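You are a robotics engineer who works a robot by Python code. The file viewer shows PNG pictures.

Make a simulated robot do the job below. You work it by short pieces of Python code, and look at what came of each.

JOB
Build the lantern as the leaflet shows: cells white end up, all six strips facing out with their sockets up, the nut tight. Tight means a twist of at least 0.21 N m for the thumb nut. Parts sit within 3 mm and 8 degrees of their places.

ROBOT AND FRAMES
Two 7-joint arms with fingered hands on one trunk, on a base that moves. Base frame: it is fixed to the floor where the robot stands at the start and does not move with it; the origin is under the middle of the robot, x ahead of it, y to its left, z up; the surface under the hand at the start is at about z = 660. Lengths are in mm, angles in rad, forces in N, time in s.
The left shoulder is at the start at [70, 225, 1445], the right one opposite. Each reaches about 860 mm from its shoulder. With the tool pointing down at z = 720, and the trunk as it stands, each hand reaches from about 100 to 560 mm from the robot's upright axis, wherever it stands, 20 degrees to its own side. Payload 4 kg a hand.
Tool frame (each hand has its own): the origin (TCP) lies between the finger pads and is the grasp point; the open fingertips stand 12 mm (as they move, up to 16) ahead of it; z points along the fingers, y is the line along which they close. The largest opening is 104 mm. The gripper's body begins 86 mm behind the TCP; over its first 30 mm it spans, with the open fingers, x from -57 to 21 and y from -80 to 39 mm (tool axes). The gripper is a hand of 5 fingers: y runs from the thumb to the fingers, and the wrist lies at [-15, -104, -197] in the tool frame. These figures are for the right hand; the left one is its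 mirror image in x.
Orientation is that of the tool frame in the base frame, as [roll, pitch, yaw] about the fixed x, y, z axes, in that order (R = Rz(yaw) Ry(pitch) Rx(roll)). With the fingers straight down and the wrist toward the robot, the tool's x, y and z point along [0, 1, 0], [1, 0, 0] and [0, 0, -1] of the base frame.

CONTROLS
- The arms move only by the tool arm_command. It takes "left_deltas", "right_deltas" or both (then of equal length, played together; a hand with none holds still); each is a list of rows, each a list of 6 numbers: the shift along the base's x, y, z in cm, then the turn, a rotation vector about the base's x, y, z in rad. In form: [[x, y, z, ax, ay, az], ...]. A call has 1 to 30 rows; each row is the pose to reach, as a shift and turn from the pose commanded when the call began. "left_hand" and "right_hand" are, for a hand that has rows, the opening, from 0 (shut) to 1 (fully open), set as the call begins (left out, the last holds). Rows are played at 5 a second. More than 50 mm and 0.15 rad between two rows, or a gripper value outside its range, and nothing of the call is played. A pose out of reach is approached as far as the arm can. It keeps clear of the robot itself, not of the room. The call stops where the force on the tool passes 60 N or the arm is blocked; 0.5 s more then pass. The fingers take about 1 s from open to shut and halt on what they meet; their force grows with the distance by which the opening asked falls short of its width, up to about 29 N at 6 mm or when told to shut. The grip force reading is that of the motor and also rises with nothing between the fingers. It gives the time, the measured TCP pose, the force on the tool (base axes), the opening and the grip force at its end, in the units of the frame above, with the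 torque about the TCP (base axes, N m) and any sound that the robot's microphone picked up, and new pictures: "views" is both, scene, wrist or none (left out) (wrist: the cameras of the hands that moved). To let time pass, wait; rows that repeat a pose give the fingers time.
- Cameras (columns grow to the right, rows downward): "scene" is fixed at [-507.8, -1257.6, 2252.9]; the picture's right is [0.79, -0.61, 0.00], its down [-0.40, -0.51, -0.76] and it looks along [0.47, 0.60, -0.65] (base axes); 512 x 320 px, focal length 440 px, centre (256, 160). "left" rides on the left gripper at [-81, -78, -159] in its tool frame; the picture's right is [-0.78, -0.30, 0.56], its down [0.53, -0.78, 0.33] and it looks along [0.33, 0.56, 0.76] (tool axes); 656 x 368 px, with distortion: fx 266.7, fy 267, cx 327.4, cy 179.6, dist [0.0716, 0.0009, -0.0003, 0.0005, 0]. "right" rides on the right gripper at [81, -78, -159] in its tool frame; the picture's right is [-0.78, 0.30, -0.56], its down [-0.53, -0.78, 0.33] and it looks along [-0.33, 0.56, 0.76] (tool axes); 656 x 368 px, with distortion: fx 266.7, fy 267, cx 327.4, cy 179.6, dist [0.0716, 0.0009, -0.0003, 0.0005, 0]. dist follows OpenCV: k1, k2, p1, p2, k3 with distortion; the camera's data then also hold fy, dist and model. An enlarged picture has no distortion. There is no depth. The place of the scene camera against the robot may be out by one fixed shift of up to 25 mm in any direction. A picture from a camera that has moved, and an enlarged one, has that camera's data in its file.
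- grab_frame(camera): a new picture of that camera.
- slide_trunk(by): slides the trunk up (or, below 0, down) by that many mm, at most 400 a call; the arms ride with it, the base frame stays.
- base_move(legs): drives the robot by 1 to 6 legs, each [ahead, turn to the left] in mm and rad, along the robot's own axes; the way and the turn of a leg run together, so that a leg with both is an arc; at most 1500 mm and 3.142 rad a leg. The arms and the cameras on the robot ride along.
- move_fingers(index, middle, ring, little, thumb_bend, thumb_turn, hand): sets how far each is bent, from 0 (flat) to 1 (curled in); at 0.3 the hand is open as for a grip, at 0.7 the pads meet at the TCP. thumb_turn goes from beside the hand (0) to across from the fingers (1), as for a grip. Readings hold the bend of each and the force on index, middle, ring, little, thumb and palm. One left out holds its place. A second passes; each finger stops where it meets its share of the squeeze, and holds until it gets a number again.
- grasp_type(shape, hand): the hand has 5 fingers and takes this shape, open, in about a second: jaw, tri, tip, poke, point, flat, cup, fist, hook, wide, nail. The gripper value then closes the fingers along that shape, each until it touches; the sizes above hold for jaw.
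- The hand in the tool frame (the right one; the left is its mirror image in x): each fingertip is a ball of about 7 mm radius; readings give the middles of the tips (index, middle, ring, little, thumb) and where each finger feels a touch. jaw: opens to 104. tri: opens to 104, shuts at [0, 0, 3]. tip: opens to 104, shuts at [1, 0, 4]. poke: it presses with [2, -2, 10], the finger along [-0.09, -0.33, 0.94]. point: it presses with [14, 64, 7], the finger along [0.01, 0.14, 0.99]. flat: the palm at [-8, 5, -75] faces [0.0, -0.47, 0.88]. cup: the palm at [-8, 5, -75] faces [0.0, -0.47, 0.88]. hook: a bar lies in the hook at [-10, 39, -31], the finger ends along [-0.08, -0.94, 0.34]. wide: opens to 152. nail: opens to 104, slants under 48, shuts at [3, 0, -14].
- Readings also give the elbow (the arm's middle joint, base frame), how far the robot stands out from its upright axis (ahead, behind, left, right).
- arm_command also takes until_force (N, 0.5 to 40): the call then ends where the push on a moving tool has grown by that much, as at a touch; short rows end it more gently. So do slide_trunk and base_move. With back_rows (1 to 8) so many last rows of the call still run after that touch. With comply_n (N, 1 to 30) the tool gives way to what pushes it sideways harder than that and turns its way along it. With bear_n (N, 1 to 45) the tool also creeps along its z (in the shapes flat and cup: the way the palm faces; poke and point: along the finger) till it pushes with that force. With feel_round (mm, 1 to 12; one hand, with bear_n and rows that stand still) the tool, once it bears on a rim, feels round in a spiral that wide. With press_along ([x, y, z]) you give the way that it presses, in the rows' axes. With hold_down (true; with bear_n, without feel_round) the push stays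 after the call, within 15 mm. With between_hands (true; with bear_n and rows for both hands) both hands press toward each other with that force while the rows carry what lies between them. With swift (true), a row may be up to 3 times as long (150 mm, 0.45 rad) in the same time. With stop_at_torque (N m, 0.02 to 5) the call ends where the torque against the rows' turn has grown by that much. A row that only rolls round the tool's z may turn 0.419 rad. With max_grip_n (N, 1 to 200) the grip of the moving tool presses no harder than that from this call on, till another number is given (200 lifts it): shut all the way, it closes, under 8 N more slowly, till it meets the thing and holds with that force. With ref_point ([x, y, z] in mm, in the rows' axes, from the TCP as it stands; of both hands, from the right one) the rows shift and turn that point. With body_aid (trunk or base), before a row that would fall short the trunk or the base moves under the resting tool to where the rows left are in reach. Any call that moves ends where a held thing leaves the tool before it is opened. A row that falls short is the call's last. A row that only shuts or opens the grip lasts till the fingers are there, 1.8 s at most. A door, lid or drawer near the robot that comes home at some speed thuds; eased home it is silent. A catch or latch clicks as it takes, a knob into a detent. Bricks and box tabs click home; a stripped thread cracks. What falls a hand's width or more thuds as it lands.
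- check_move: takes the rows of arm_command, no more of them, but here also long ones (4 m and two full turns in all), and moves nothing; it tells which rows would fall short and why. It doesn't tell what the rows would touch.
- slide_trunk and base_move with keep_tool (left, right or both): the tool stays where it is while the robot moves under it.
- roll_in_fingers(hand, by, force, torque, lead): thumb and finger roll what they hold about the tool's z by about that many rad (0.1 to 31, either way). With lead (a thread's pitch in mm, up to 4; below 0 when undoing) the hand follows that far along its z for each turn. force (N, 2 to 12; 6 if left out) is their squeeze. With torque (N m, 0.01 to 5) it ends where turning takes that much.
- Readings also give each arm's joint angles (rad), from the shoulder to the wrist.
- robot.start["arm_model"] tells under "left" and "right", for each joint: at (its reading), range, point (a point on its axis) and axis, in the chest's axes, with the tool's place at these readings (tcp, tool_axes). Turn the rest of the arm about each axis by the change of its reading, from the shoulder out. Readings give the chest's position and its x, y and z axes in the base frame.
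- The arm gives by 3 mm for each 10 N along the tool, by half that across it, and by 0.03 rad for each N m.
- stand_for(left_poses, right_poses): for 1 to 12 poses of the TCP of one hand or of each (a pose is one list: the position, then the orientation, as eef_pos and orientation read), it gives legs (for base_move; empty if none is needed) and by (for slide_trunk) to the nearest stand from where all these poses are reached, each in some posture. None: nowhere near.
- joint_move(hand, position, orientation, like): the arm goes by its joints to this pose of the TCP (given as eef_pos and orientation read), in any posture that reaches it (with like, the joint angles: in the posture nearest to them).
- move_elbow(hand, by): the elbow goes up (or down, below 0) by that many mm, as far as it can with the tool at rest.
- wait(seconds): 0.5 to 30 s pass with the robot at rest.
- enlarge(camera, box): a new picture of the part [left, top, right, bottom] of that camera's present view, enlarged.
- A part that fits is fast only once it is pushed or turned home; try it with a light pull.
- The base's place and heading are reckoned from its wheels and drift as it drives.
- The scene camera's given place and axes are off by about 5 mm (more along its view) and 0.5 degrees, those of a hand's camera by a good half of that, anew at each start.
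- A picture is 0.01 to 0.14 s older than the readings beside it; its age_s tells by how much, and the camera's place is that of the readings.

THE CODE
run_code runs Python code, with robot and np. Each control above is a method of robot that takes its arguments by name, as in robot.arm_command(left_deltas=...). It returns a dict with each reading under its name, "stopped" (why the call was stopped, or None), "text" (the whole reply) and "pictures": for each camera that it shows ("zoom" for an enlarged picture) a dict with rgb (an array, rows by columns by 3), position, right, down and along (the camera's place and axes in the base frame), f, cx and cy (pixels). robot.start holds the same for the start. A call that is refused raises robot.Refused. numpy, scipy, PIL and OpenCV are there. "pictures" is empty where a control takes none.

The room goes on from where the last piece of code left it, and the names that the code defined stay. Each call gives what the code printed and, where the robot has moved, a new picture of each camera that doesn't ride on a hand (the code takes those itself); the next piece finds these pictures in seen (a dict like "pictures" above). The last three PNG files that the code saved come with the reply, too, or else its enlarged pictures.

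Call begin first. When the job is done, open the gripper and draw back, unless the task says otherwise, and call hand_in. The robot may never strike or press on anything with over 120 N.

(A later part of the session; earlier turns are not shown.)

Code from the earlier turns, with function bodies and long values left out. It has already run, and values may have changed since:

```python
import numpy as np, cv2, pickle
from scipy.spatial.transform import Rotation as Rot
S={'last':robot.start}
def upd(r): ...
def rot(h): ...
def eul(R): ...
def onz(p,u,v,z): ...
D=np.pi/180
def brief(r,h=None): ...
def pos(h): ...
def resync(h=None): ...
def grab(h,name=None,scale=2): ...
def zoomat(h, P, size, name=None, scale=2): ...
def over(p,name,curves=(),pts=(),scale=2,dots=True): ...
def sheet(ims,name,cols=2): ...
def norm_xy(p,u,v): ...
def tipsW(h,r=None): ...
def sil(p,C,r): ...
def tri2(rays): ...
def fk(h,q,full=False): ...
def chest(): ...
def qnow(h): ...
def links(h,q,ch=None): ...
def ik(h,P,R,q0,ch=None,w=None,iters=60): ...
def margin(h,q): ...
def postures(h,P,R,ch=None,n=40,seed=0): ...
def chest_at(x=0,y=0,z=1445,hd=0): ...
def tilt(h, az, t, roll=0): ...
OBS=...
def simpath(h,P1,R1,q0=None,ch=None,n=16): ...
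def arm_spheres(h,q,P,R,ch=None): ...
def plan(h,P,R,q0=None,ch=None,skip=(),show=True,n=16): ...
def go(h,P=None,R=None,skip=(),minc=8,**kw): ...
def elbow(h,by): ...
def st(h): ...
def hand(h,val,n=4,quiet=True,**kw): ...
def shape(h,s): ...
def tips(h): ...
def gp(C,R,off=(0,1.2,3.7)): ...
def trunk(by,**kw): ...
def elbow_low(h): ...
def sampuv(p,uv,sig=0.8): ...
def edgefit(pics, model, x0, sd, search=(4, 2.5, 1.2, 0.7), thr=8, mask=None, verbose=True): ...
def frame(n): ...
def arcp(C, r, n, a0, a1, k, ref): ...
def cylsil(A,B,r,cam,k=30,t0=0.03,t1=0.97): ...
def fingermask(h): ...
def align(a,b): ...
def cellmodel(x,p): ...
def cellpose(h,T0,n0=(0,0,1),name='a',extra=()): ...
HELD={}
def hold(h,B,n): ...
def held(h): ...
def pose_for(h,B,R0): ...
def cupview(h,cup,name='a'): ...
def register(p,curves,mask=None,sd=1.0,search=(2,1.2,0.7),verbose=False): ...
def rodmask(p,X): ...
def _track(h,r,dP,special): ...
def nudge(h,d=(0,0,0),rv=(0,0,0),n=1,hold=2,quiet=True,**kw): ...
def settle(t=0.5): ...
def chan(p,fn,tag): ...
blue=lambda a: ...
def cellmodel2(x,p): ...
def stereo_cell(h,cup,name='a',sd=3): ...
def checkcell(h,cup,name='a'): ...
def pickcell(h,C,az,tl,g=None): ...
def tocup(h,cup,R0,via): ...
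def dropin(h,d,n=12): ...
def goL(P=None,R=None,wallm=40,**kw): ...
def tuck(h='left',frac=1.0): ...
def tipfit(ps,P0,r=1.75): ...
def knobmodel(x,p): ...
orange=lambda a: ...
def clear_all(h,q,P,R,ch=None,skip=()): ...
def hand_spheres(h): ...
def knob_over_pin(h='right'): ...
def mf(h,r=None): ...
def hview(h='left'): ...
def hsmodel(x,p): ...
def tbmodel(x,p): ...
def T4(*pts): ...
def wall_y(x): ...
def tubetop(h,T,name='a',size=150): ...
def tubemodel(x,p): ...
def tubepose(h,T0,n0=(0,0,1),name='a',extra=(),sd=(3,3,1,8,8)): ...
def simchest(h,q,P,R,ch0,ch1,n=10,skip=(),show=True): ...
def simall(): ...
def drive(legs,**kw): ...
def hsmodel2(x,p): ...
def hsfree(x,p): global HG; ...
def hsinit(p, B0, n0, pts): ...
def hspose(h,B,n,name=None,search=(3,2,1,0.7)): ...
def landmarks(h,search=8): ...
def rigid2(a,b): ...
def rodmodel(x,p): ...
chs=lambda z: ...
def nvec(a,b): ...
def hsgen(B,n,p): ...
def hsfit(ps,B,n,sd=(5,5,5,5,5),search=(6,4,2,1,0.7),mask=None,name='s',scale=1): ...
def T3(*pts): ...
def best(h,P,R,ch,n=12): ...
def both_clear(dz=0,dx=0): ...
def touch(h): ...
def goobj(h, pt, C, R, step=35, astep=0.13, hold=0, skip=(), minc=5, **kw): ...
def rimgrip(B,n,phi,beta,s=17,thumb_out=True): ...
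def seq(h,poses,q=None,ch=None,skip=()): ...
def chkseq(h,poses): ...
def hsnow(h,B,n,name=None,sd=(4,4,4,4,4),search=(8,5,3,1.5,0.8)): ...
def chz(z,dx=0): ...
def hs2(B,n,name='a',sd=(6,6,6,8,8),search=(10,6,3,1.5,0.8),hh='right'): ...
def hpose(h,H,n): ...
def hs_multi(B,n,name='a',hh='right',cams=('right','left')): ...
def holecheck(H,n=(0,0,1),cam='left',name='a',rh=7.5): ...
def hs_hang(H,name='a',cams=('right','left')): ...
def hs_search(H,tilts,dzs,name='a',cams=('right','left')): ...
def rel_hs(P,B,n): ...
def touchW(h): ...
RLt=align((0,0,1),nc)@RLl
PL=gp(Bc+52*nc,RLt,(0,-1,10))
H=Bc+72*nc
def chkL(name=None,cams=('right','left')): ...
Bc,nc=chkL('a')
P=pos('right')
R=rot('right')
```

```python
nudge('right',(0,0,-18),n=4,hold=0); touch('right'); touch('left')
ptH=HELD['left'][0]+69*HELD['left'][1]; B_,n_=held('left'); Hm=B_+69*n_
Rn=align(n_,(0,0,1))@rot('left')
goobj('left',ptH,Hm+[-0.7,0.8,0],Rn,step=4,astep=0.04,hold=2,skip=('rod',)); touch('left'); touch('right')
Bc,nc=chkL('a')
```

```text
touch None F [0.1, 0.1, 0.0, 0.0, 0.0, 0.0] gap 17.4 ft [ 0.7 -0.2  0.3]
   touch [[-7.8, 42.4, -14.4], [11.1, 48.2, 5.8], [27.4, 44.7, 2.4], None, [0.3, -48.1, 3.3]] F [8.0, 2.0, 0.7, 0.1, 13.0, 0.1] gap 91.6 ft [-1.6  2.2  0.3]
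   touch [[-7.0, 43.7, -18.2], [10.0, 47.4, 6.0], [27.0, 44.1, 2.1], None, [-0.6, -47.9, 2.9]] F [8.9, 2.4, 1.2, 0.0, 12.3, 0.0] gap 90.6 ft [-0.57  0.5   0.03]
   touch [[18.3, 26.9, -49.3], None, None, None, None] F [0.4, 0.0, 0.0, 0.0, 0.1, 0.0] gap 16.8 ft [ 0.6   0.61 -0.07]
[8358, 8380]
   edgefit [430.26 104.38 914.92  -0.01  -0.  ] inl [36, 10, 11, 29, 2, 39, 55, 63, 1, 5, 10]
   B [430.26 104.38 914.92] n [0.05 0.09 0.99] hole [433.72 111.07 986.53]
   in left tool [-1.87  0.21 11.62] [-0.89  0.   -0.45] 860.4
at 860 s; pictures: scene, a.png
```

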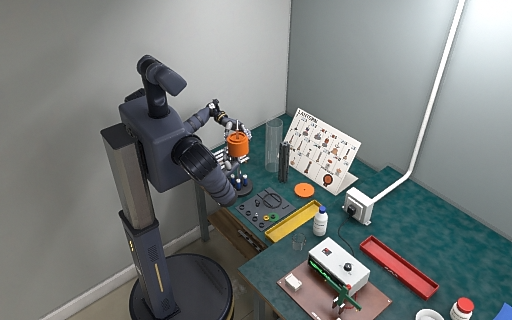

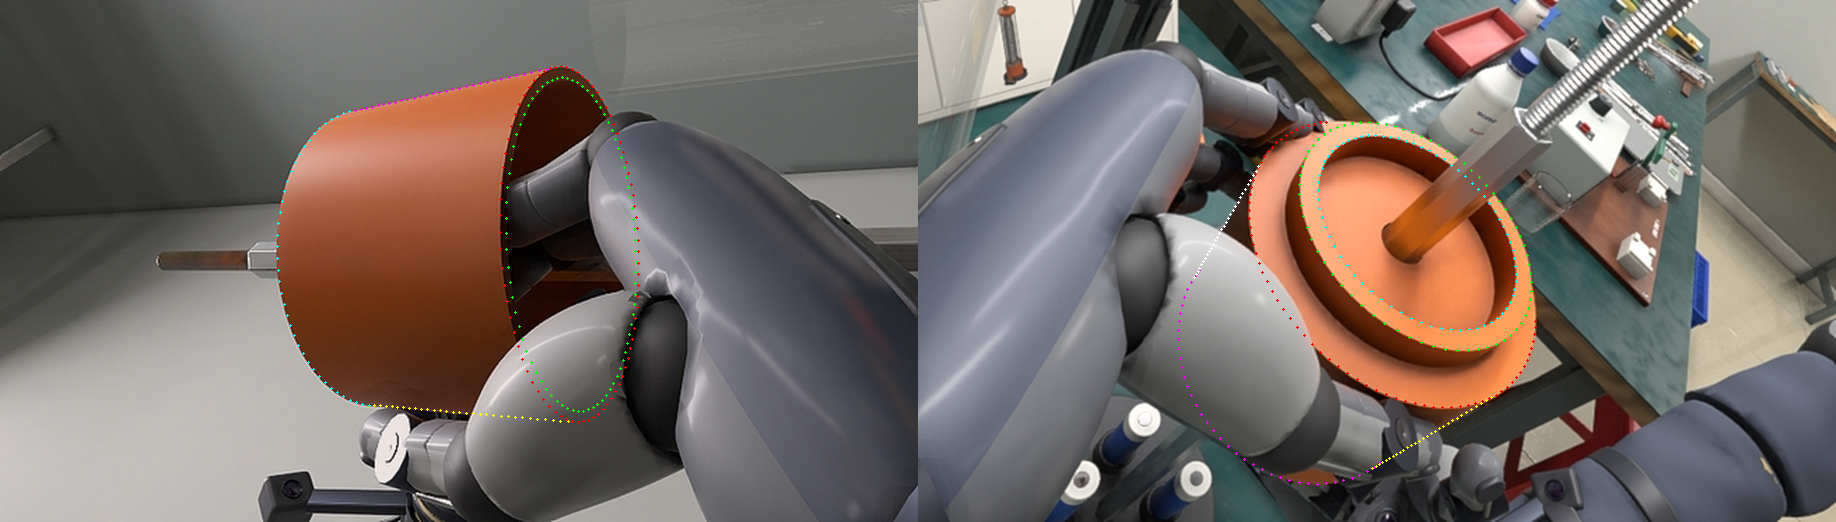

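```python
P=pos('right'); R=rot('right'); R2=Rot.from_rotvec(R[:,1]*-14*D).as_matrix()@R
go('right',P+[0,2,-58],R2,skip=('rod',),step=10,astep=0.05,quiet=True); touch('right'); touch('left')
go('right',pos('right')+[-20,-90,-2],skip=('rod',),step=30,quiet=True)
go('right',pos('right')+[0,-70,25],skip=('rod',),step=35,quiet=True); touch('left')
Bc,nc=chkL(None,cams=('left',))
ptH=HELD['left'][0]+69*HELD['left'][1]; B_,n_=held('left'); Hm=B_+69*n_
Rn=align(n_,(0,0,1))@rot('left')
goobj('left',ptH,[Hm[0],Hm[1],Hm[2]-15],Rn,step=8,astep=0.04,skip=('rod',)); touch('left')
r=go('left',pos('left')+[0,0,762-held('left')[0][2]],skip=('rod','cells'),step=16,hold=1); touch('left')
Bc,nc=chkL('a',cams=('left',))
```

```text
touch None F [0.1, 0.1, 0.0, 0.0, 0.0, 0.1] gap 17.4 ft [-0.2  0.3 -0.4]
   touch [[-6.2, 50.5, 5.3], [10.2, 48.9, 5.6], [27.4, 44.5, 1.6], None, [1.7, -46.3, 3.8]] F [5.0, 3.1, 1.5, 0.0, 11.8, 0.0] gap 90.7 ft [-1.1  3.2 -0.9]
   touch [[-6.7, 50.9, 5.0], [10.9, 49.9, 5.9], [27.0, 44.8, 1.6], None, [0.6, -46.0, 2.5]] F [5.1, 3.2, 1.5, 0.1, 11.8, 0.0] gap 89.0 ft [-1.3  1.8 -0.6]
[4824, 4824]
   edgefit [431.16 105.04 914.76  -0.    -0.  ] inl [44, 53, 65, 0, 9, 14]
   B [431.16 105.04 914.76] n [0.04 0.08 1.  ] hole [434.27 111.01 986.45]
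   in left tool [-1.61  0.72 11.23] [-0.9   0.   -0.44] 864.5
   touch [[-6.4, 50.6, 5.5], [11.1, 48.9, 5.5], [26.5, 45.8, 1.2], None, [0.2, -46.1, 3.4]] F [5.6, 3.2, 1.5, 0.1, 11.4, 0.0] gap 90.5 ft [ 0.3  2.3 -0.3]
left pos [439.3 120.1 818.4] rpy [179.6  63.7  59.5] F [-2.7, 3.3, 0.1] T [-0.02, 0.01, -0.07] gap 89.3 ff [5.7, 2.6, 1.1, 0.0, 12.1, 0.1]
    elbow [139.0, 293.4, 965.7] pred [142. 294. 968.] q [ 0.25  0.21  0.03  1.13  1.43 -1.45 -0.44] {}
   touch [[-7.1, 50.4, 5.0], [10.4, 49.1, 5.5], [27.4, 44.7, 0.6], None, [0.0, -45.8, 2.9]] F [5.7, 2.6, 1.1, 0.0, 12.1, 0.1] gap 89.3 ft [-2.7  3.3  0.1]
[4794, 4794]
   edgefit [434.3  109.59 762.38   0.01   0.01] inl [41, 58, 65, 1, 8, 10]
   B [434.3  109.59 762.38] n [-0.    0.01  1.  ] hole [434.18 110.33 834.37]
   in left tool [-1.86  1.02 11.59] [-0.89 -0.   -0.45] 867.6
at 868 s; pictures: scene, a.png
```

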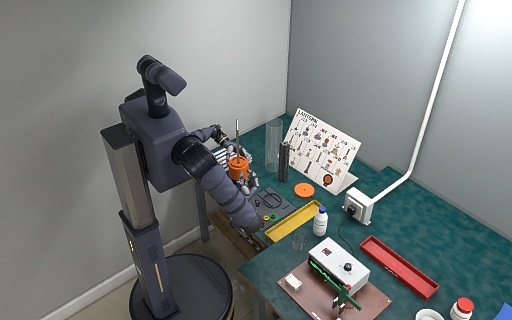

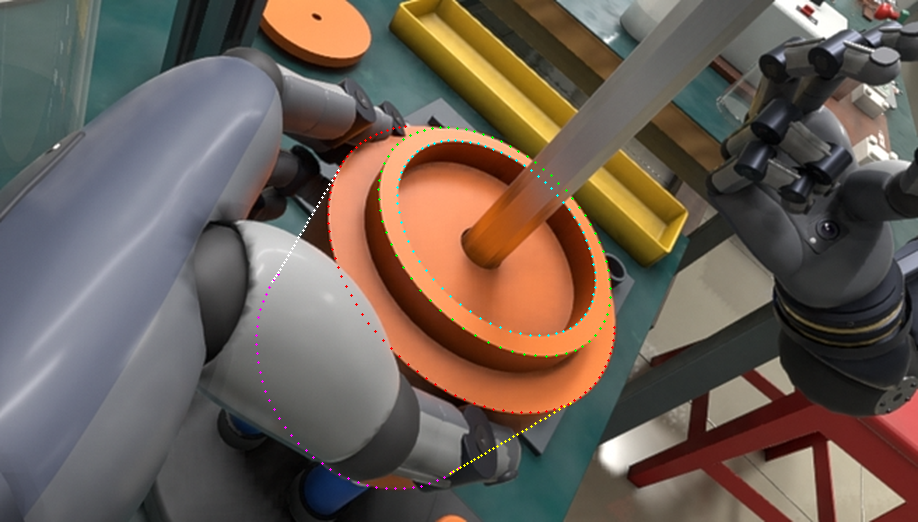

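```python
nudge('left',(-1.4,1.7,0),n=1,hold=2); touch('left')
r=go('left',pos('left')+[0,0,-66],skip=('rod','cells','base'),step=6,until_force=4,hold=0); touch('left')
Bc,nc=chkL('a',cams=('left',))
```

```text
touch [[-6.5, 51.2, 3.5], [11.6, 49.1, 6.2], [26.0, 45.0, 1.0], None, [-0.7, -45.4, 2.6]] F [6.4, 3.4, 1.6, 0.0, 11.3, 0.0] gap 89.0 ft [ 0.33  0.4  -1.18]
left pos [438.1 121.7 751. ] rpy [179.7  63.7  59.8] F [-0.2, 0.5, -1.4] T [0.01, -0.04, -0.02] gap 91.6 ff [5.6, 3.5, 1.6, 0.1, 10.8, 0.0]
    elbow [171.4, 286.3, 974.8] pred [172. 286. 978.] q [ 0.35  0.19  0.02  0.76  1.44 -1.41 -0.71] {}
   touch [[-6.8, 50.9, 3.9], [10.1, 48.4, 6.2], [26.6, 44.5, 1.7], None, [0.2, -45.5, 3.1]] F [5.6, 3.5, 1.6, 0.1, 10.8, 0.0] gap 91.6 ft [-0.2  0.5 -1.4]
[4803, 4803]
   edgefit [433.52 111.13 695.82   0.    -0.01] inl [43, 53, 63, 0, 8, 13]
   B [433.52 111.13 695.82] n [-0.01 -0.    1.  ] hole [432.91 110.97 767.82]
   in left tool [-1.8   1.41 12.14] [-0.9  -0.   -0.44] 871.3
at 871 s; pictures: scene, a.png
```

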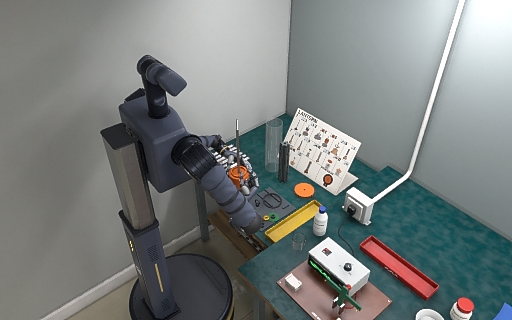

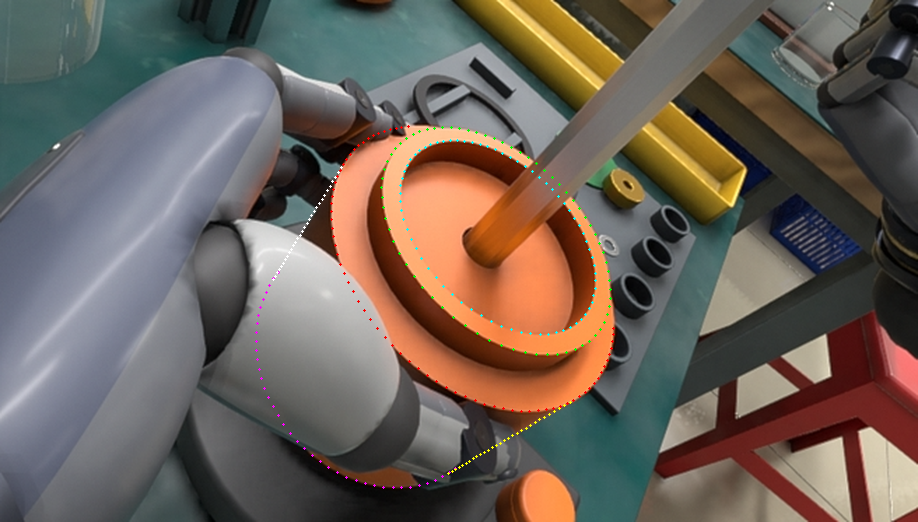

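```python
r=go('left',pos('left')+[0,0,-20],skip=('rod','cells','base'),step=1.5,until_force=3,hold=0); touch('left')
Bc,nc=chkL('a',cams=('left',))
```

```text
left pos [438.3 123.4 738.8] rpy [179.7  63.5  59.6] F [1.7, -0.6, -0.5] T [0.02, 0.05, 0.03] gap 91.8 ff [9.1, 2.3, 0.9, 0.0, 11.1, 0.1]
   STOPPED: stopped in row 13 (left hand): the force on the tool changed by as much as was asked; the commanded pose now lies on the row's line, as far along as the tool got
    elbow [184.8, 282.9, 980.3] pred [191. 283. 987.] q [ 0.39  0.18  0.02  0.65  1.44 -1.4  -0.78] {'table': 29}
   touch [[-7.6, 43.0, -19.8], [9.4, 47.3, 6.2], [27.0, 43.5, 1.4], None, [-1.1, -45.2, 3.0]] F [9.1, 2.3, 0.9, 0.0, 11.1, 0.1] gap 91.8 ft [ 1.7 -0.6 -0.5]
[4842, 4844]
   edgefit [432.85 111.14 683.34   0.    -0.01] inl [41, 53, 61, 1, 9, 13]
   B [432.85 111.14 683.34] n [ 0. -0.  1.] hole [432.97 110.92 755.34]
   in left tool [-2.15  1.32 12.08] [-0.9   0.01 -0.44] 874.4
at 874 s; pictures: scene, a.png
```

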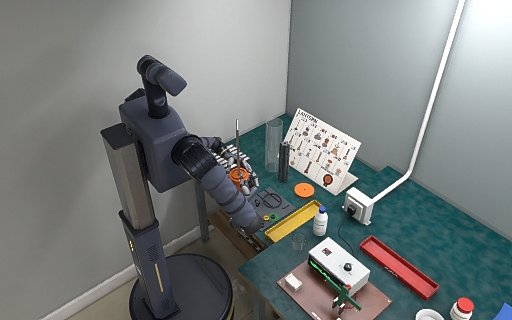

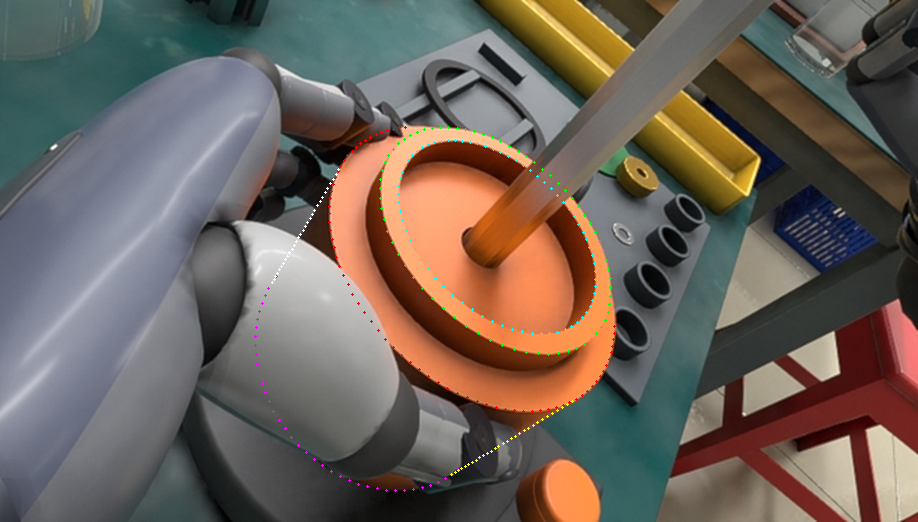

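```python
hand('left',0.84,n=4); touch('left')
RLn=rot('left')
go('left',pos('left')-RLn[:,2]*25+[0,0,45],skip=('rod','cells','base'),step=15,quiet=True)
goL(pos('left')+[20,45,60],skip=('rod','cells','base'),step=25,quiet=True)
shape('left','jaw'); hand('left',0.3,n=2)
Bc,nc=hs_search([433,111,754.5],[(0,0)],(0,),name='a',cams=('left',))
zoomat('scene',[429,88,720],200,'b',1.5);
```

```text
touch None F [0.1, 0.0, 0.0, 0.0, 0.0, 0.0] gap 128.4 ft [ 0.36 -0.19  0.37]
[4423]
   edgefit [432.12 110.76 682.25  -0.01  -0.02] inl [38, 37, 50, 10, 29, 2]
   B [432.12 110.76 682.25] n [ 0. -0.  1.] hole [432.28 110.58 754.25]
at 882 s; pictures: scene, a.png, b.png
```

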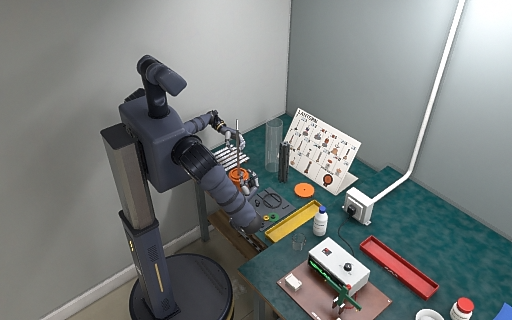

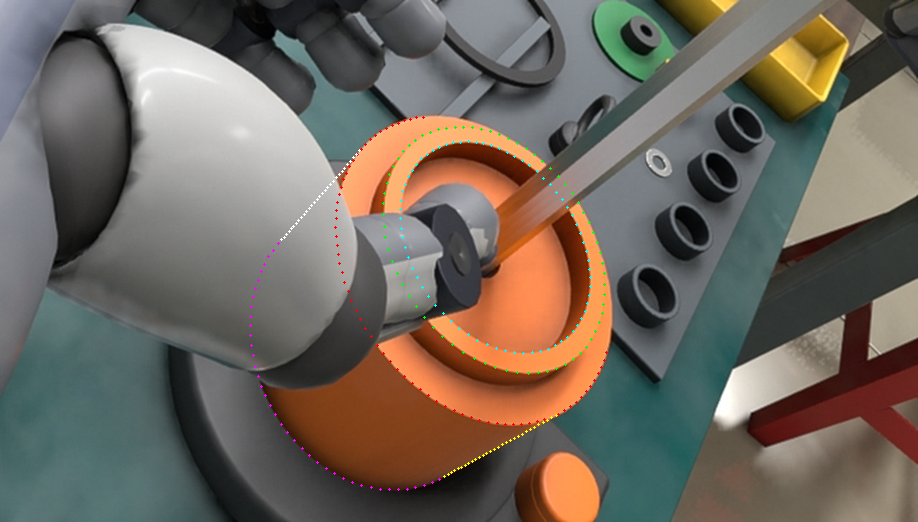

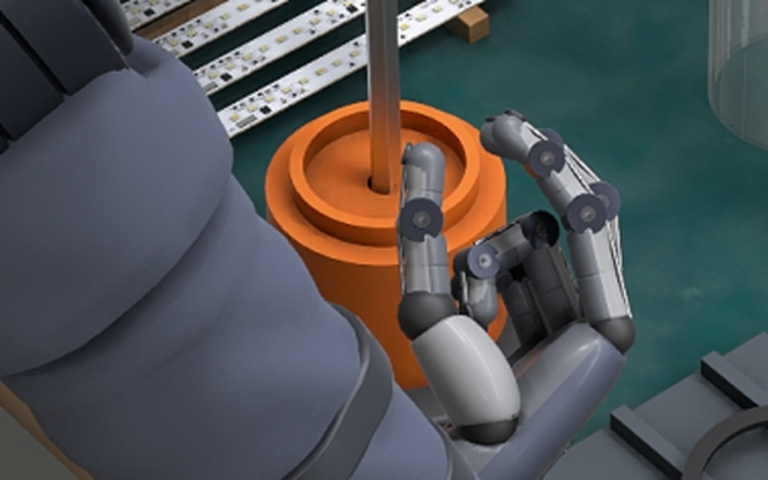

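```python
LC=np.array([432.3,110.7]); OBS['rod']=(LC[0],LC[1],8,660,1096); OBS['base']=(LC[0],LC[1],70,660,683); OBS['cells']=(LC[0],LC[1],50,660,766)
h='right'; print(pos(h))
for P,R in [([400,-70,935],tilt(h,82,110)),([430,-110,890],tilt(h,86,60)),([450,-130,850],tilt(h,90,15)),([500,-110,810],tilt(h,90,5))]:
    go(h,P,R,quiet=True)
st(h); hand(h,0.3,n=2)
p=grab(h,'a'); q=zoomat(h,[500,-72,676],150,'b')
```

```text
[363.07 -45.04 917.95]
Traceback (most recent call last):
  File "code182", line 4, in <module>
    go(h,P,R,quiet=True)
    ~~^^^^^^^^^^^^^^^^^^
RuntimeError: NOT IN REACH: right hand would fall short: row 6, 7 (row 6: joint 3, 5 at its end (1 is at the shoulder); short by 5.0 mm and 0.14 rad; another posture of the arm reaches the last pose; with body_aid the robot looks for a place from which the rows are in reach)
right fingertips at the last pose, as now bent (base frame): [[466.0, -122.0, 848.0], [466.0, -138.0, 844.0], [443.0, -168.0, 898.0], [441.0, -181.0, 900.0], [433.0, -130.0, 847.0]]
at 886 s; pictures: scene
```

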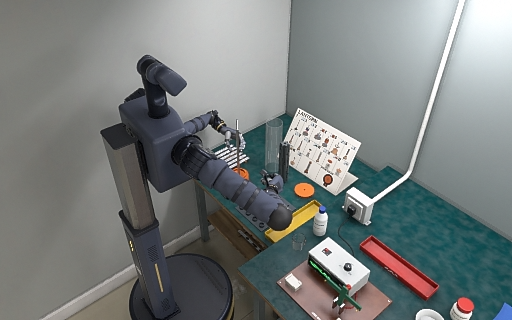

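```python
st(h)
def jplan(h,P,R,like,n=24,skip=(),ch=None):
    ch=ch or chest(); q1,e=ik(h,P,R,np.array(like,float),ch); q0=qnow(h); out={}; zs=[]
    for t in np.linspace(0,1,n):
        q=q0+(q1-q0)*t; p,r=fk(h,q); Pw=ch[0]+ch[1]@p; zs.append(Pw.round())
        for k,v in clear_all(h,q,Pw,ch[1]@r,ch,skip).items(): out[k]=min(out.get(k,1e9),round(v))
    print('jplan',q0,'->',q1,'err %.3f'%e,{k:v for k,v in out.items() if v<80},zs[::4]); return q1,out
def jmove(h,P,R,like,minc=25,skip=()):
    q1,out=jplan(h,P,R,like,skip=skip)
    if min(out.values())<minc: raise RuntimeError('TOO CLOSE')
    r=upd(robot.joint_move(hand=h,position=[float(a) for a in P],orientation=eul(R),like=[float(a) for a in q1])); resync(h); brief(r,h); st(h); return r
q1,o=jplan(h,[440,-140,890],tilt(h,90,30),[0.31,0.87,-0.86,1.95,0.43,-0.83,1.1])
```

```text
right q [ 0.82  1.03 -1.68  1.88  2.05  0.29  0.22] elbow [172.0, -496.5, 1146.0] out [577.0, 270.0, 456.0, 567.0] chest [-29.1, 0.8, 1276.5]
jplan [ 0.82  1.03 -1.68  1.88  2.05  0.29  0.22] -> [ 0.32  0.89 -0.81  2.03  0.56 -0.78  1.14] err 0.000 {} [array([ 431., -109.,  891.]), array([406., -73., 909.]), array([387., -56., 915.]), array([381., -56., 910.]), array([392., -72., 900.]), array([ 416., -104.,  891.])]
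at 886 s; pictures: none, as the robot has not moved
```

```python
jmove(h,[440,-140,890],tilt(h,90,30),q1)
go(h,[500,-110,800],tilt(h,90,5),quiet=True,hold=1); hand(h,0.3,n=2); st(h)
p=grab(h,'a'); q=zoomat(h,[500,-72,676],150,'b')
```

```text
jplan [ 0.82  1.03 -1.68  1.88  2.05  0.29  0.22] -> [ 0.32  0.89 -0.81  2.03  0.56 -0.78  1.14] err 0.000 {} [array([ 431., -109.,  891.]), array([406., -73., 909.]), array([387., -56., 915.]), array([381., -56., 910.]), array([392., -72., 900.]), array([ 416., -104.,  891.])]
right pos [ 439.6 -139.7  889.3] rpy [-179.7  -30.1   89.8] F [-0.3, 0.9, 0.0] T [-0.03, -0.01, 0.03] gap 17.4 ff [0.0, 0.1, 0.1, 0.0, 0.0, 0.1]
    right q [ 0.34  0.9  -0.84  2.03  0.56 -0.77  1.17] elbow [120.9, -474.1, 1078.4] out [577.0, 270.0, 456.0, 554.0] chest [-29.0, 0.9, 1275.7]
    right q [ 0.52  0.52 -1.02  1.66  0.2  -1.09  1.05] elbow [193.3, -375.4, 1023.0] out [592.0, 270.0, 456.0, 451.0] chest [-29.3, -0.5, 1274.0]
at 891 s; pictures: scene, a.png, b.png
```

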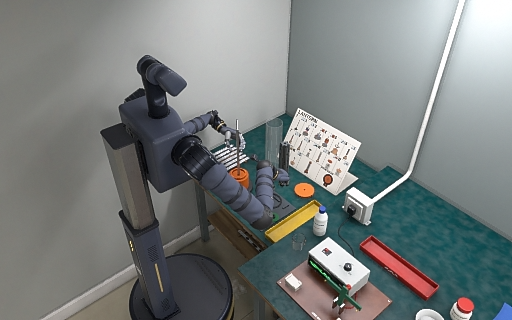

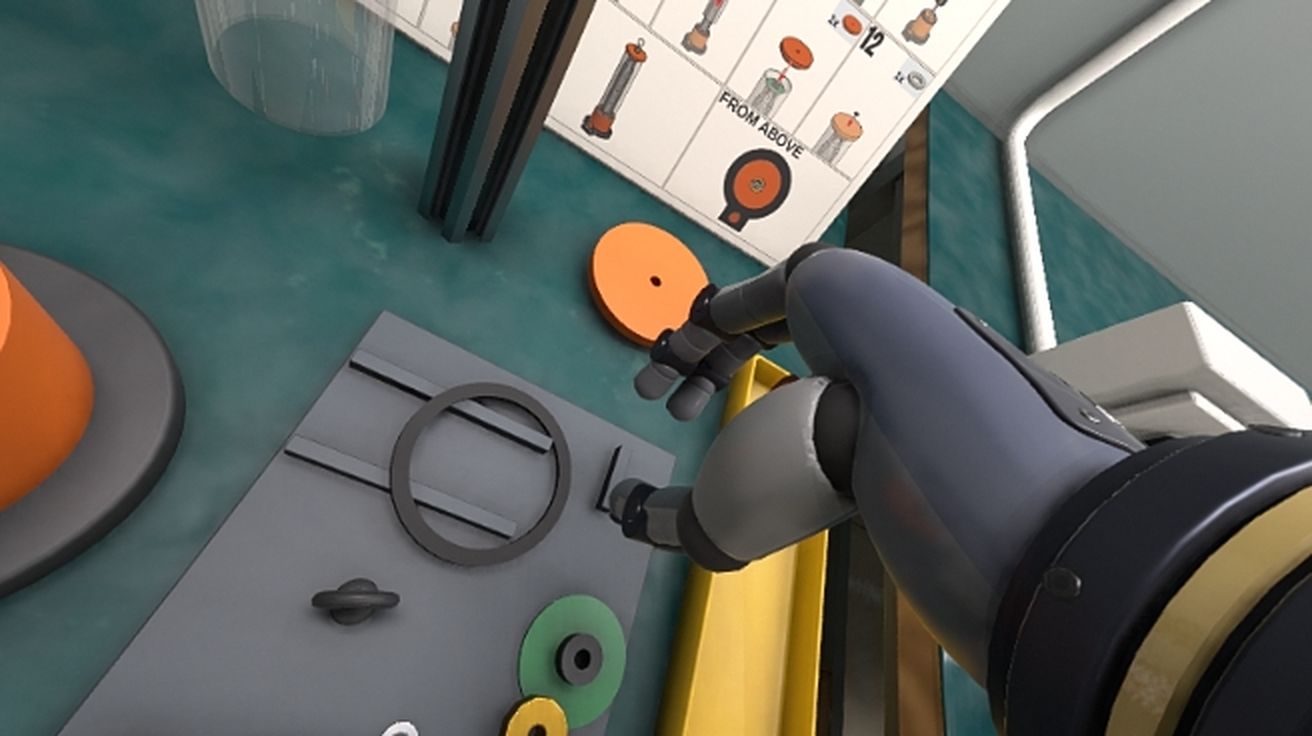

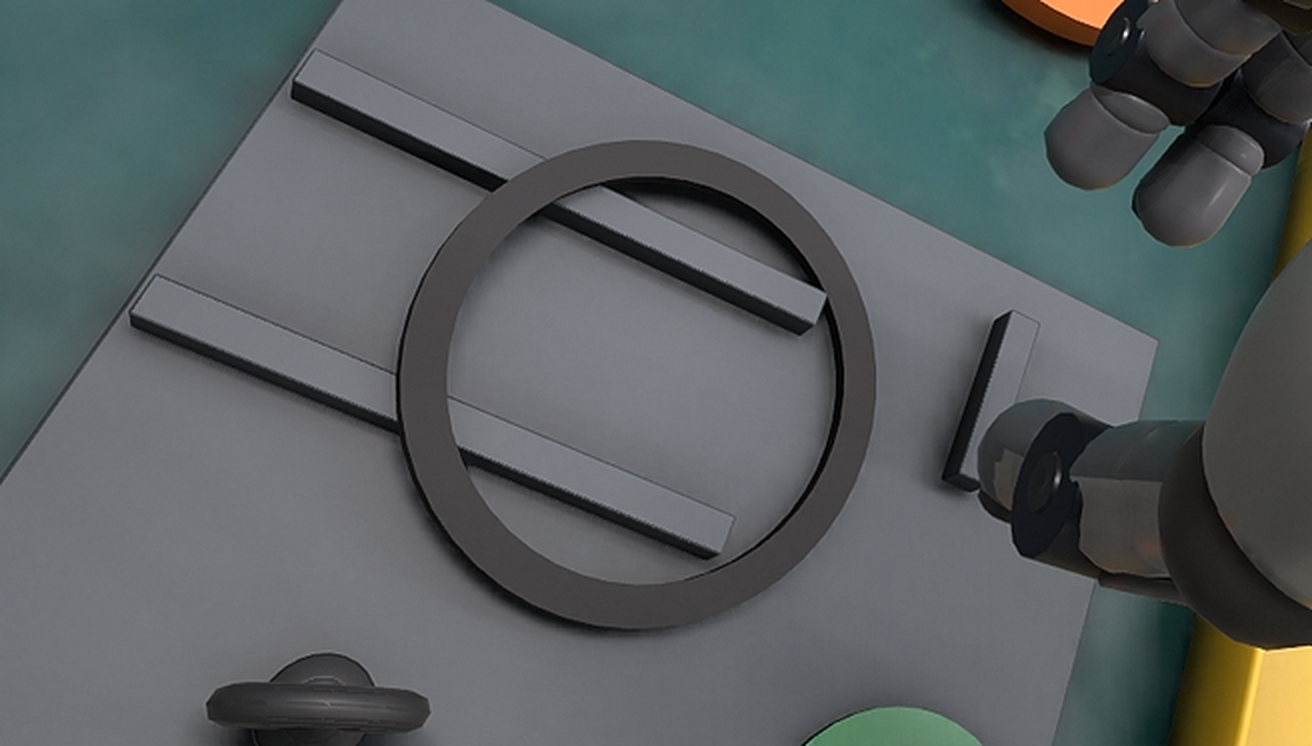

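```python
G1=q
go(h,[560,-60,790],tilt(h,110,10),quiet=True,hold=1); G2=zoomat(h,[500,-72,674],140)
go(h,[500,-120,740],tilt(h,90,-25),quiet=True,hold=1); G3=zoomat(h,[500,-72,674],140)
def gkmodel(x,p):
    n=np.array([x[3]/50,x[4]/50,1]); n/=np.linalg.norm(n); C=x[:3]; cam=p['position']
    return [arcp(C,x[5],n,0,355,90,cam),arcp(C,x[6],n,0,355,90,cam),arcp(C-n*x[7],x[5],n,-60,60,30,cam),arcp(C-n*x[7],x[6],n,120,240,30,cam)]
pts=[onz(G1,u/2,v/2,674) for u,v in [(400,380),(876,380),(640,140),(640,628)]]; print(np.round(pts))
C0=np.mean(pts,0)
x=edgefit([G1,G2,G3],gkmodel,[*C0,0,3,49,40,3],[3,3,3,3,3,2,2,1],search=(5,3,1.5,0.7),thr=4)
sheet([over(p,None,gkmodel(x,p),scale=1.4) for p in (G1,G2,G3)],'a',2); GK=x
```

```text
[[ 480.  -35.  674.]
 [ 522. -118.  674.]
 [ 545.  -50.  674.]
 [ 459.  -95.  674.]]
   edgefit [502.92 -74.16 672.53  -2.28  -0.7   48.38  40.66   0.05] inl [32, 41, 6, 26, 38, 38, 9, 28, 33, 33, 10, 14]
at 894 s; pictures: scene, a.png
```

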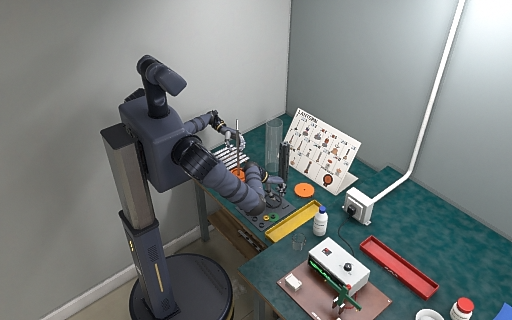

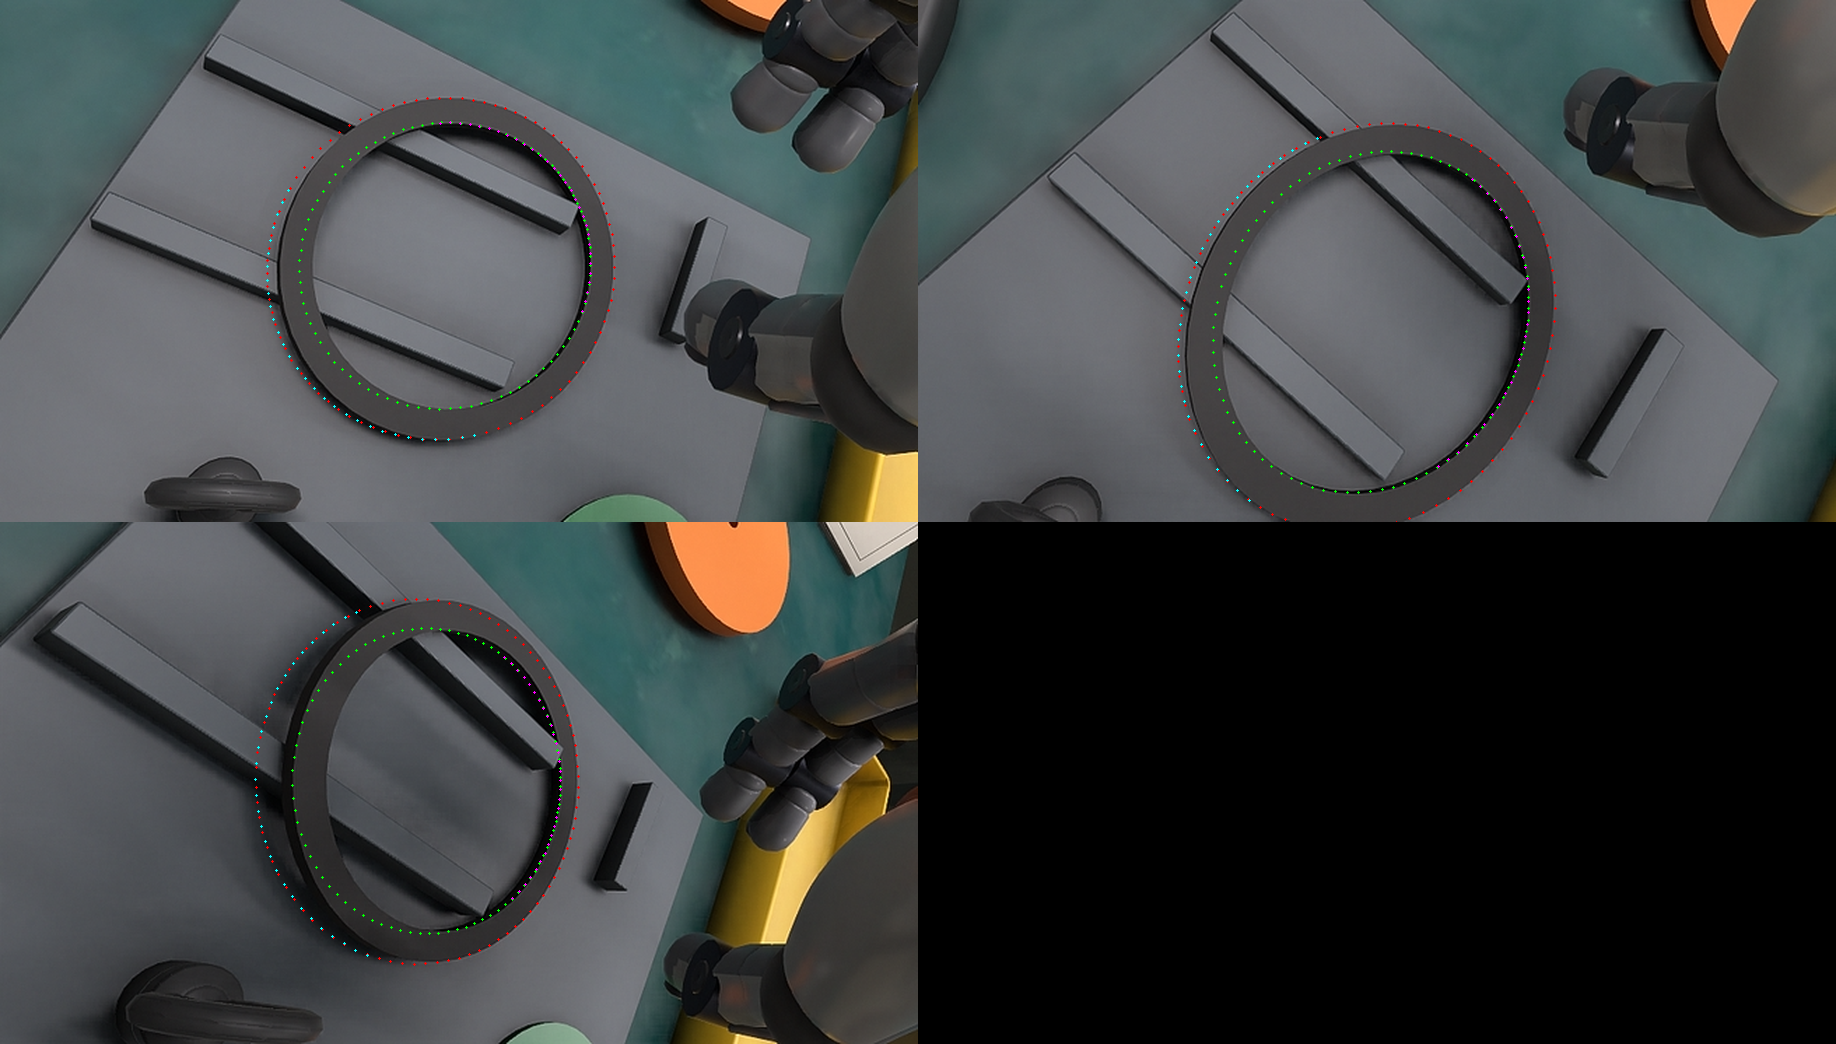

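```python
x=edgefit([G1,G2,G3],gkmodel,[502,-74.5,676,0,-6.5,48,39.8,3],[3,3,3,3,3,2,2,0.5],search=(3,2,1.2,0.7),thr=4)
sheet([over(p,None,gkmodel(x,p),scale=1.4) for p in (G1,G2,G3)],'a',2); GK=x
```

```text
edgefit [502.7  -75.17 677.94  -0.13  -7.04  47.63  39.82   3.83] inl [28, 29, 15, 9, 51, 79, 29, 22, 63, 56, 14, 10]
at 894 s; pictures: a.png
```

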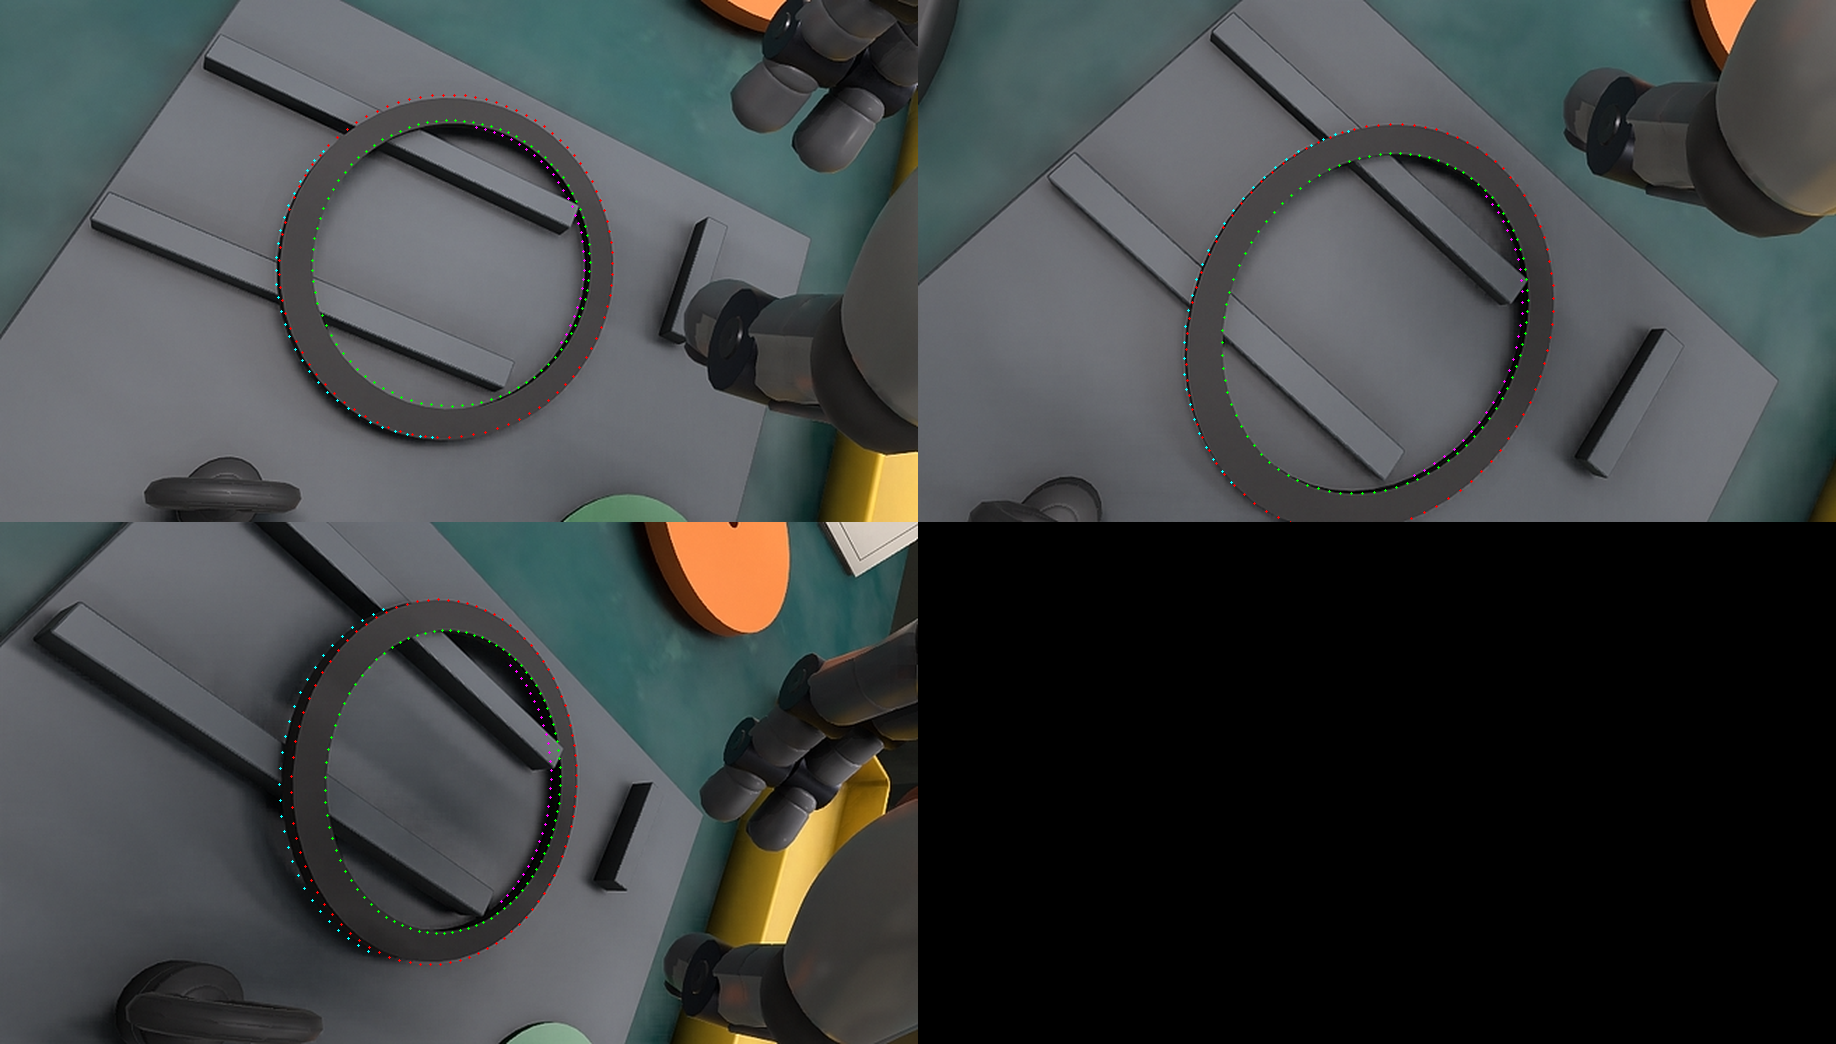

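```python
print('bar',[onz(G1,u/2,v/2,677).round(1) for u,v in [(130,315),(155,275),(735,517),(718,555)]])
def gk(x): n=np.array([x[3]/50,x[4]/50,1]); return np.array(x[:3]),n/np.linalg.norm(n)
Cg,ng=gk(GK)
shape(h,'tip'); hand(h,0.17,n=3,max_grip_n=5); tips(h)
Rg=tilt(h,90,33)
W=Cg+np.array([-43.8,0,0])-2*ng; print(W)
go(h,gp(W+[0,0,22],Rg,(0,0,4)),Rg,quiet=True,hold=1)
G4=zoomat(h,Cg,130)
x=edgefit([G4],gkmodel,GK,[2,2,1,1,1,0.1,0.1,0.1],search=(2,1.2,0.7),thr=4,mask=fingermask(h))
over(G4,'a',gkmodel(x,G4),pts=[W]); print(tipsW(h)[[0,4]])
```

```text
bar [array([470.5,   8.3, 677. ]), array([478.1,   9. , 677. ]), array([ 483.3, -101.5,  677. ]), array([ 475.6, -101.6,  677. ])]
   gap 16.8 tips [[1.2, 15.5, 4.1], [-7.8, -3.8, -47.1], [-25.1, -6.3, -55.2], [-36.7, -8.6, -61.5], [1.2, -17.2, 2.8]] F [0.0, 0.1, 0.0, 0.1, 0.0, 0.0] bend [0.63, 0.93, 0.95, 0.96, 0.64, 1.0]
[458.91 -74.89 675.96]
   edgefit [502.6  -75.31 678.26   0.1   -6.82  47.61  39.85   3.86] inl [41, 51, 8, 12]
[[474.69 -73.87 698.28]
 [442.   -74.65 699.46]]
at 899 s; pictures: scene, a.png
```

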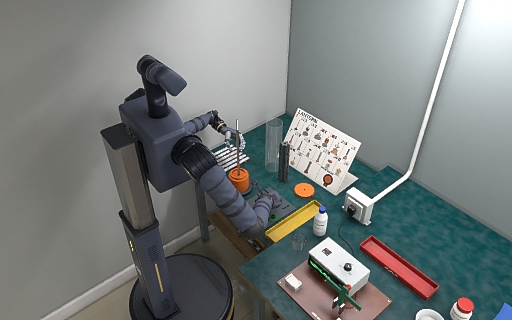

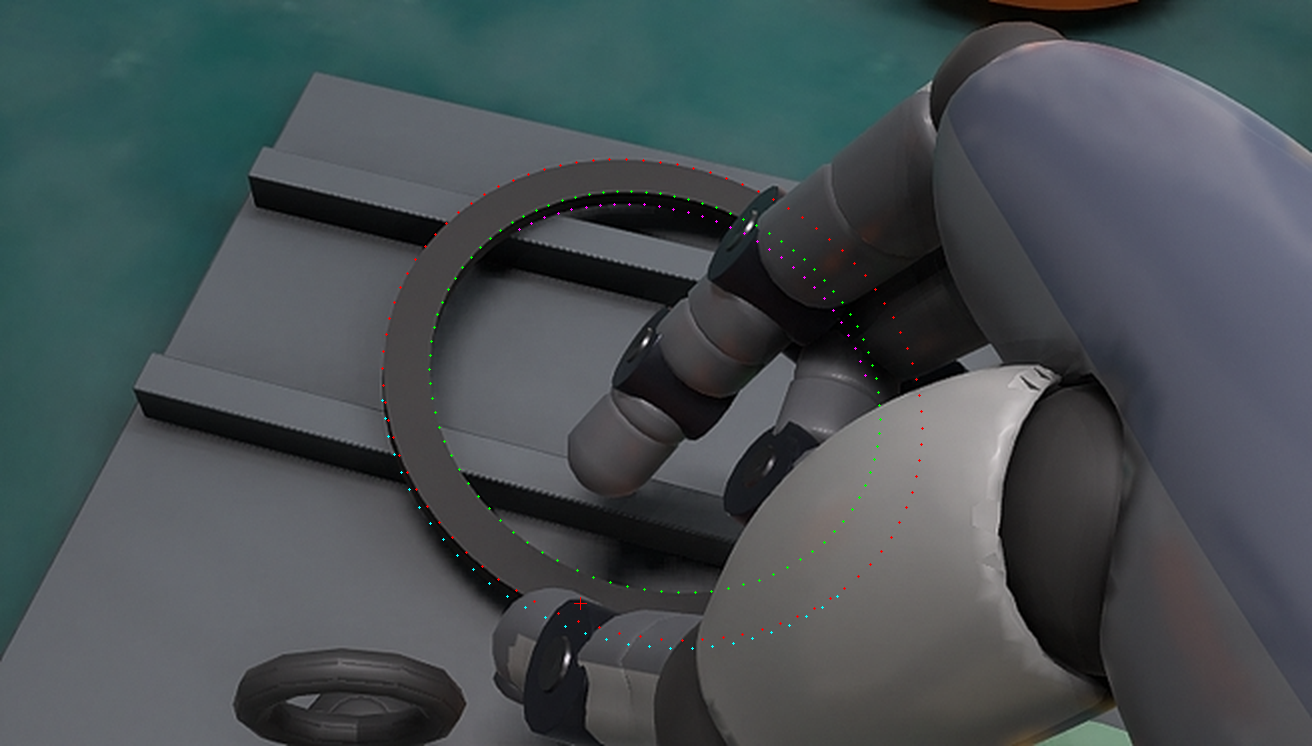

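```python
GK=x; Cg,ng=gk(GK)
ey=np.cross(ng,[1,0,0]); ey/=np.linalg.norm(ey); W=Cg+43.8*ey-2*ng; print(W,ey)
Rg=align((0,0,1),ng)@tilt(h,180,-42)
Pg=gp(W-0.7*ng,Rg,(0.5,0,4))
go(h,pos(h)+[0,0,70],quiet=True)
q=seq(h,[(Pg+[0,0,90],Rg),(Pg,Rg),([470,-30,1115],Rg),([432,155,1110],Rg),([432,155,772],Rg)],skip=('rod',))
```

```text
[502.59 -31.64 682.2 ] [-0.    0.99  0.14]
plan right [500.29 -32.   774.79] q [ 0.79  0.57 -1.61  1.49 -0.3  -0.17  0.4 ] elb [ 241. -389. 1069.] err 0.000 marg 0.88 {'cells': 66}
plan right [500.29 -32.   684.79] q [ 0.51  0.39 -1.3   1.1  -0.49  0.08  0.29] elb [ 196. -334. 1004.] err 0.000 marg 0.79 {'base': 46, 'cells': 57, 'table': 9}
plan right [ 470  -30 1115] q [ 1.89  0.77 -2.    2.23  0.65 -0.5   0.31] elb [ 277. -443. 1345.] err 0.000 marg 0.29 {'base': 46, 'cells': 56, 'table': 9}
plan right [ 432  155 1110] q [ 1.74  0.18 -1.8   2.02  0.56 -0.88  0.57] elb [ 363. -267. 1326.] err 0.000 marg 0.29 {}
plan right [432 155 772] q [ 0.94  0.08 -2.    1.38 -0.39 -0.6   0.82] elb [ 301. -236. 1073.] err 0.000 marg 0.48 {'cells': -8}
at 900 s; pictures: scene
```

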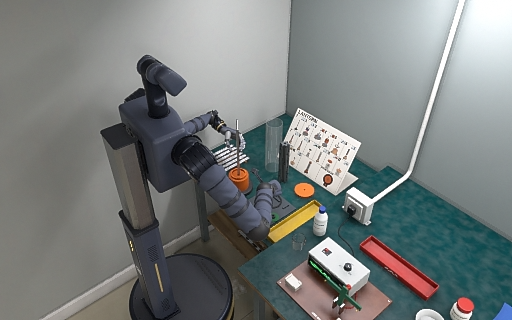

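```python
goL([520,275,900],tilt('left',-95,45),quiet=True); st('left')
go(h,Pg+[0,0,90],Rg,quiet=True); st(h)
hand(h,0.16,n=2)
go(h,Pg+[0,0,20],Rg,quiet=True,hold=1,minc=3); st(h)
G4=zoomat(h,Cg+[0,15,0],130)
x=edgefit([G4],gkmodel,GK,[2,2,1,1,1,0.1,0.1,0.1],search=(2,1.2,0.7),thr=4,mask=fingermask(h))
over(G4,'a',gkmodel(x,G4),pts=[W]); print(tipsW(h)[[0,4]])
```

```text
Traceback (most recent call last):
  File "code189", line 1, in <module>
    goL([520,275,900],tilt('left',-95,45),quiet=True); st('left')
    ~~~^^^^^^^^^^^^^^^^^^^^^^^^^^^^^^^^^^^^^^^^^^^^^^
RuntimeError: TOO CLOSE {'wall': -11}
at 900 s; pictures: none, as the robot has not moved
```

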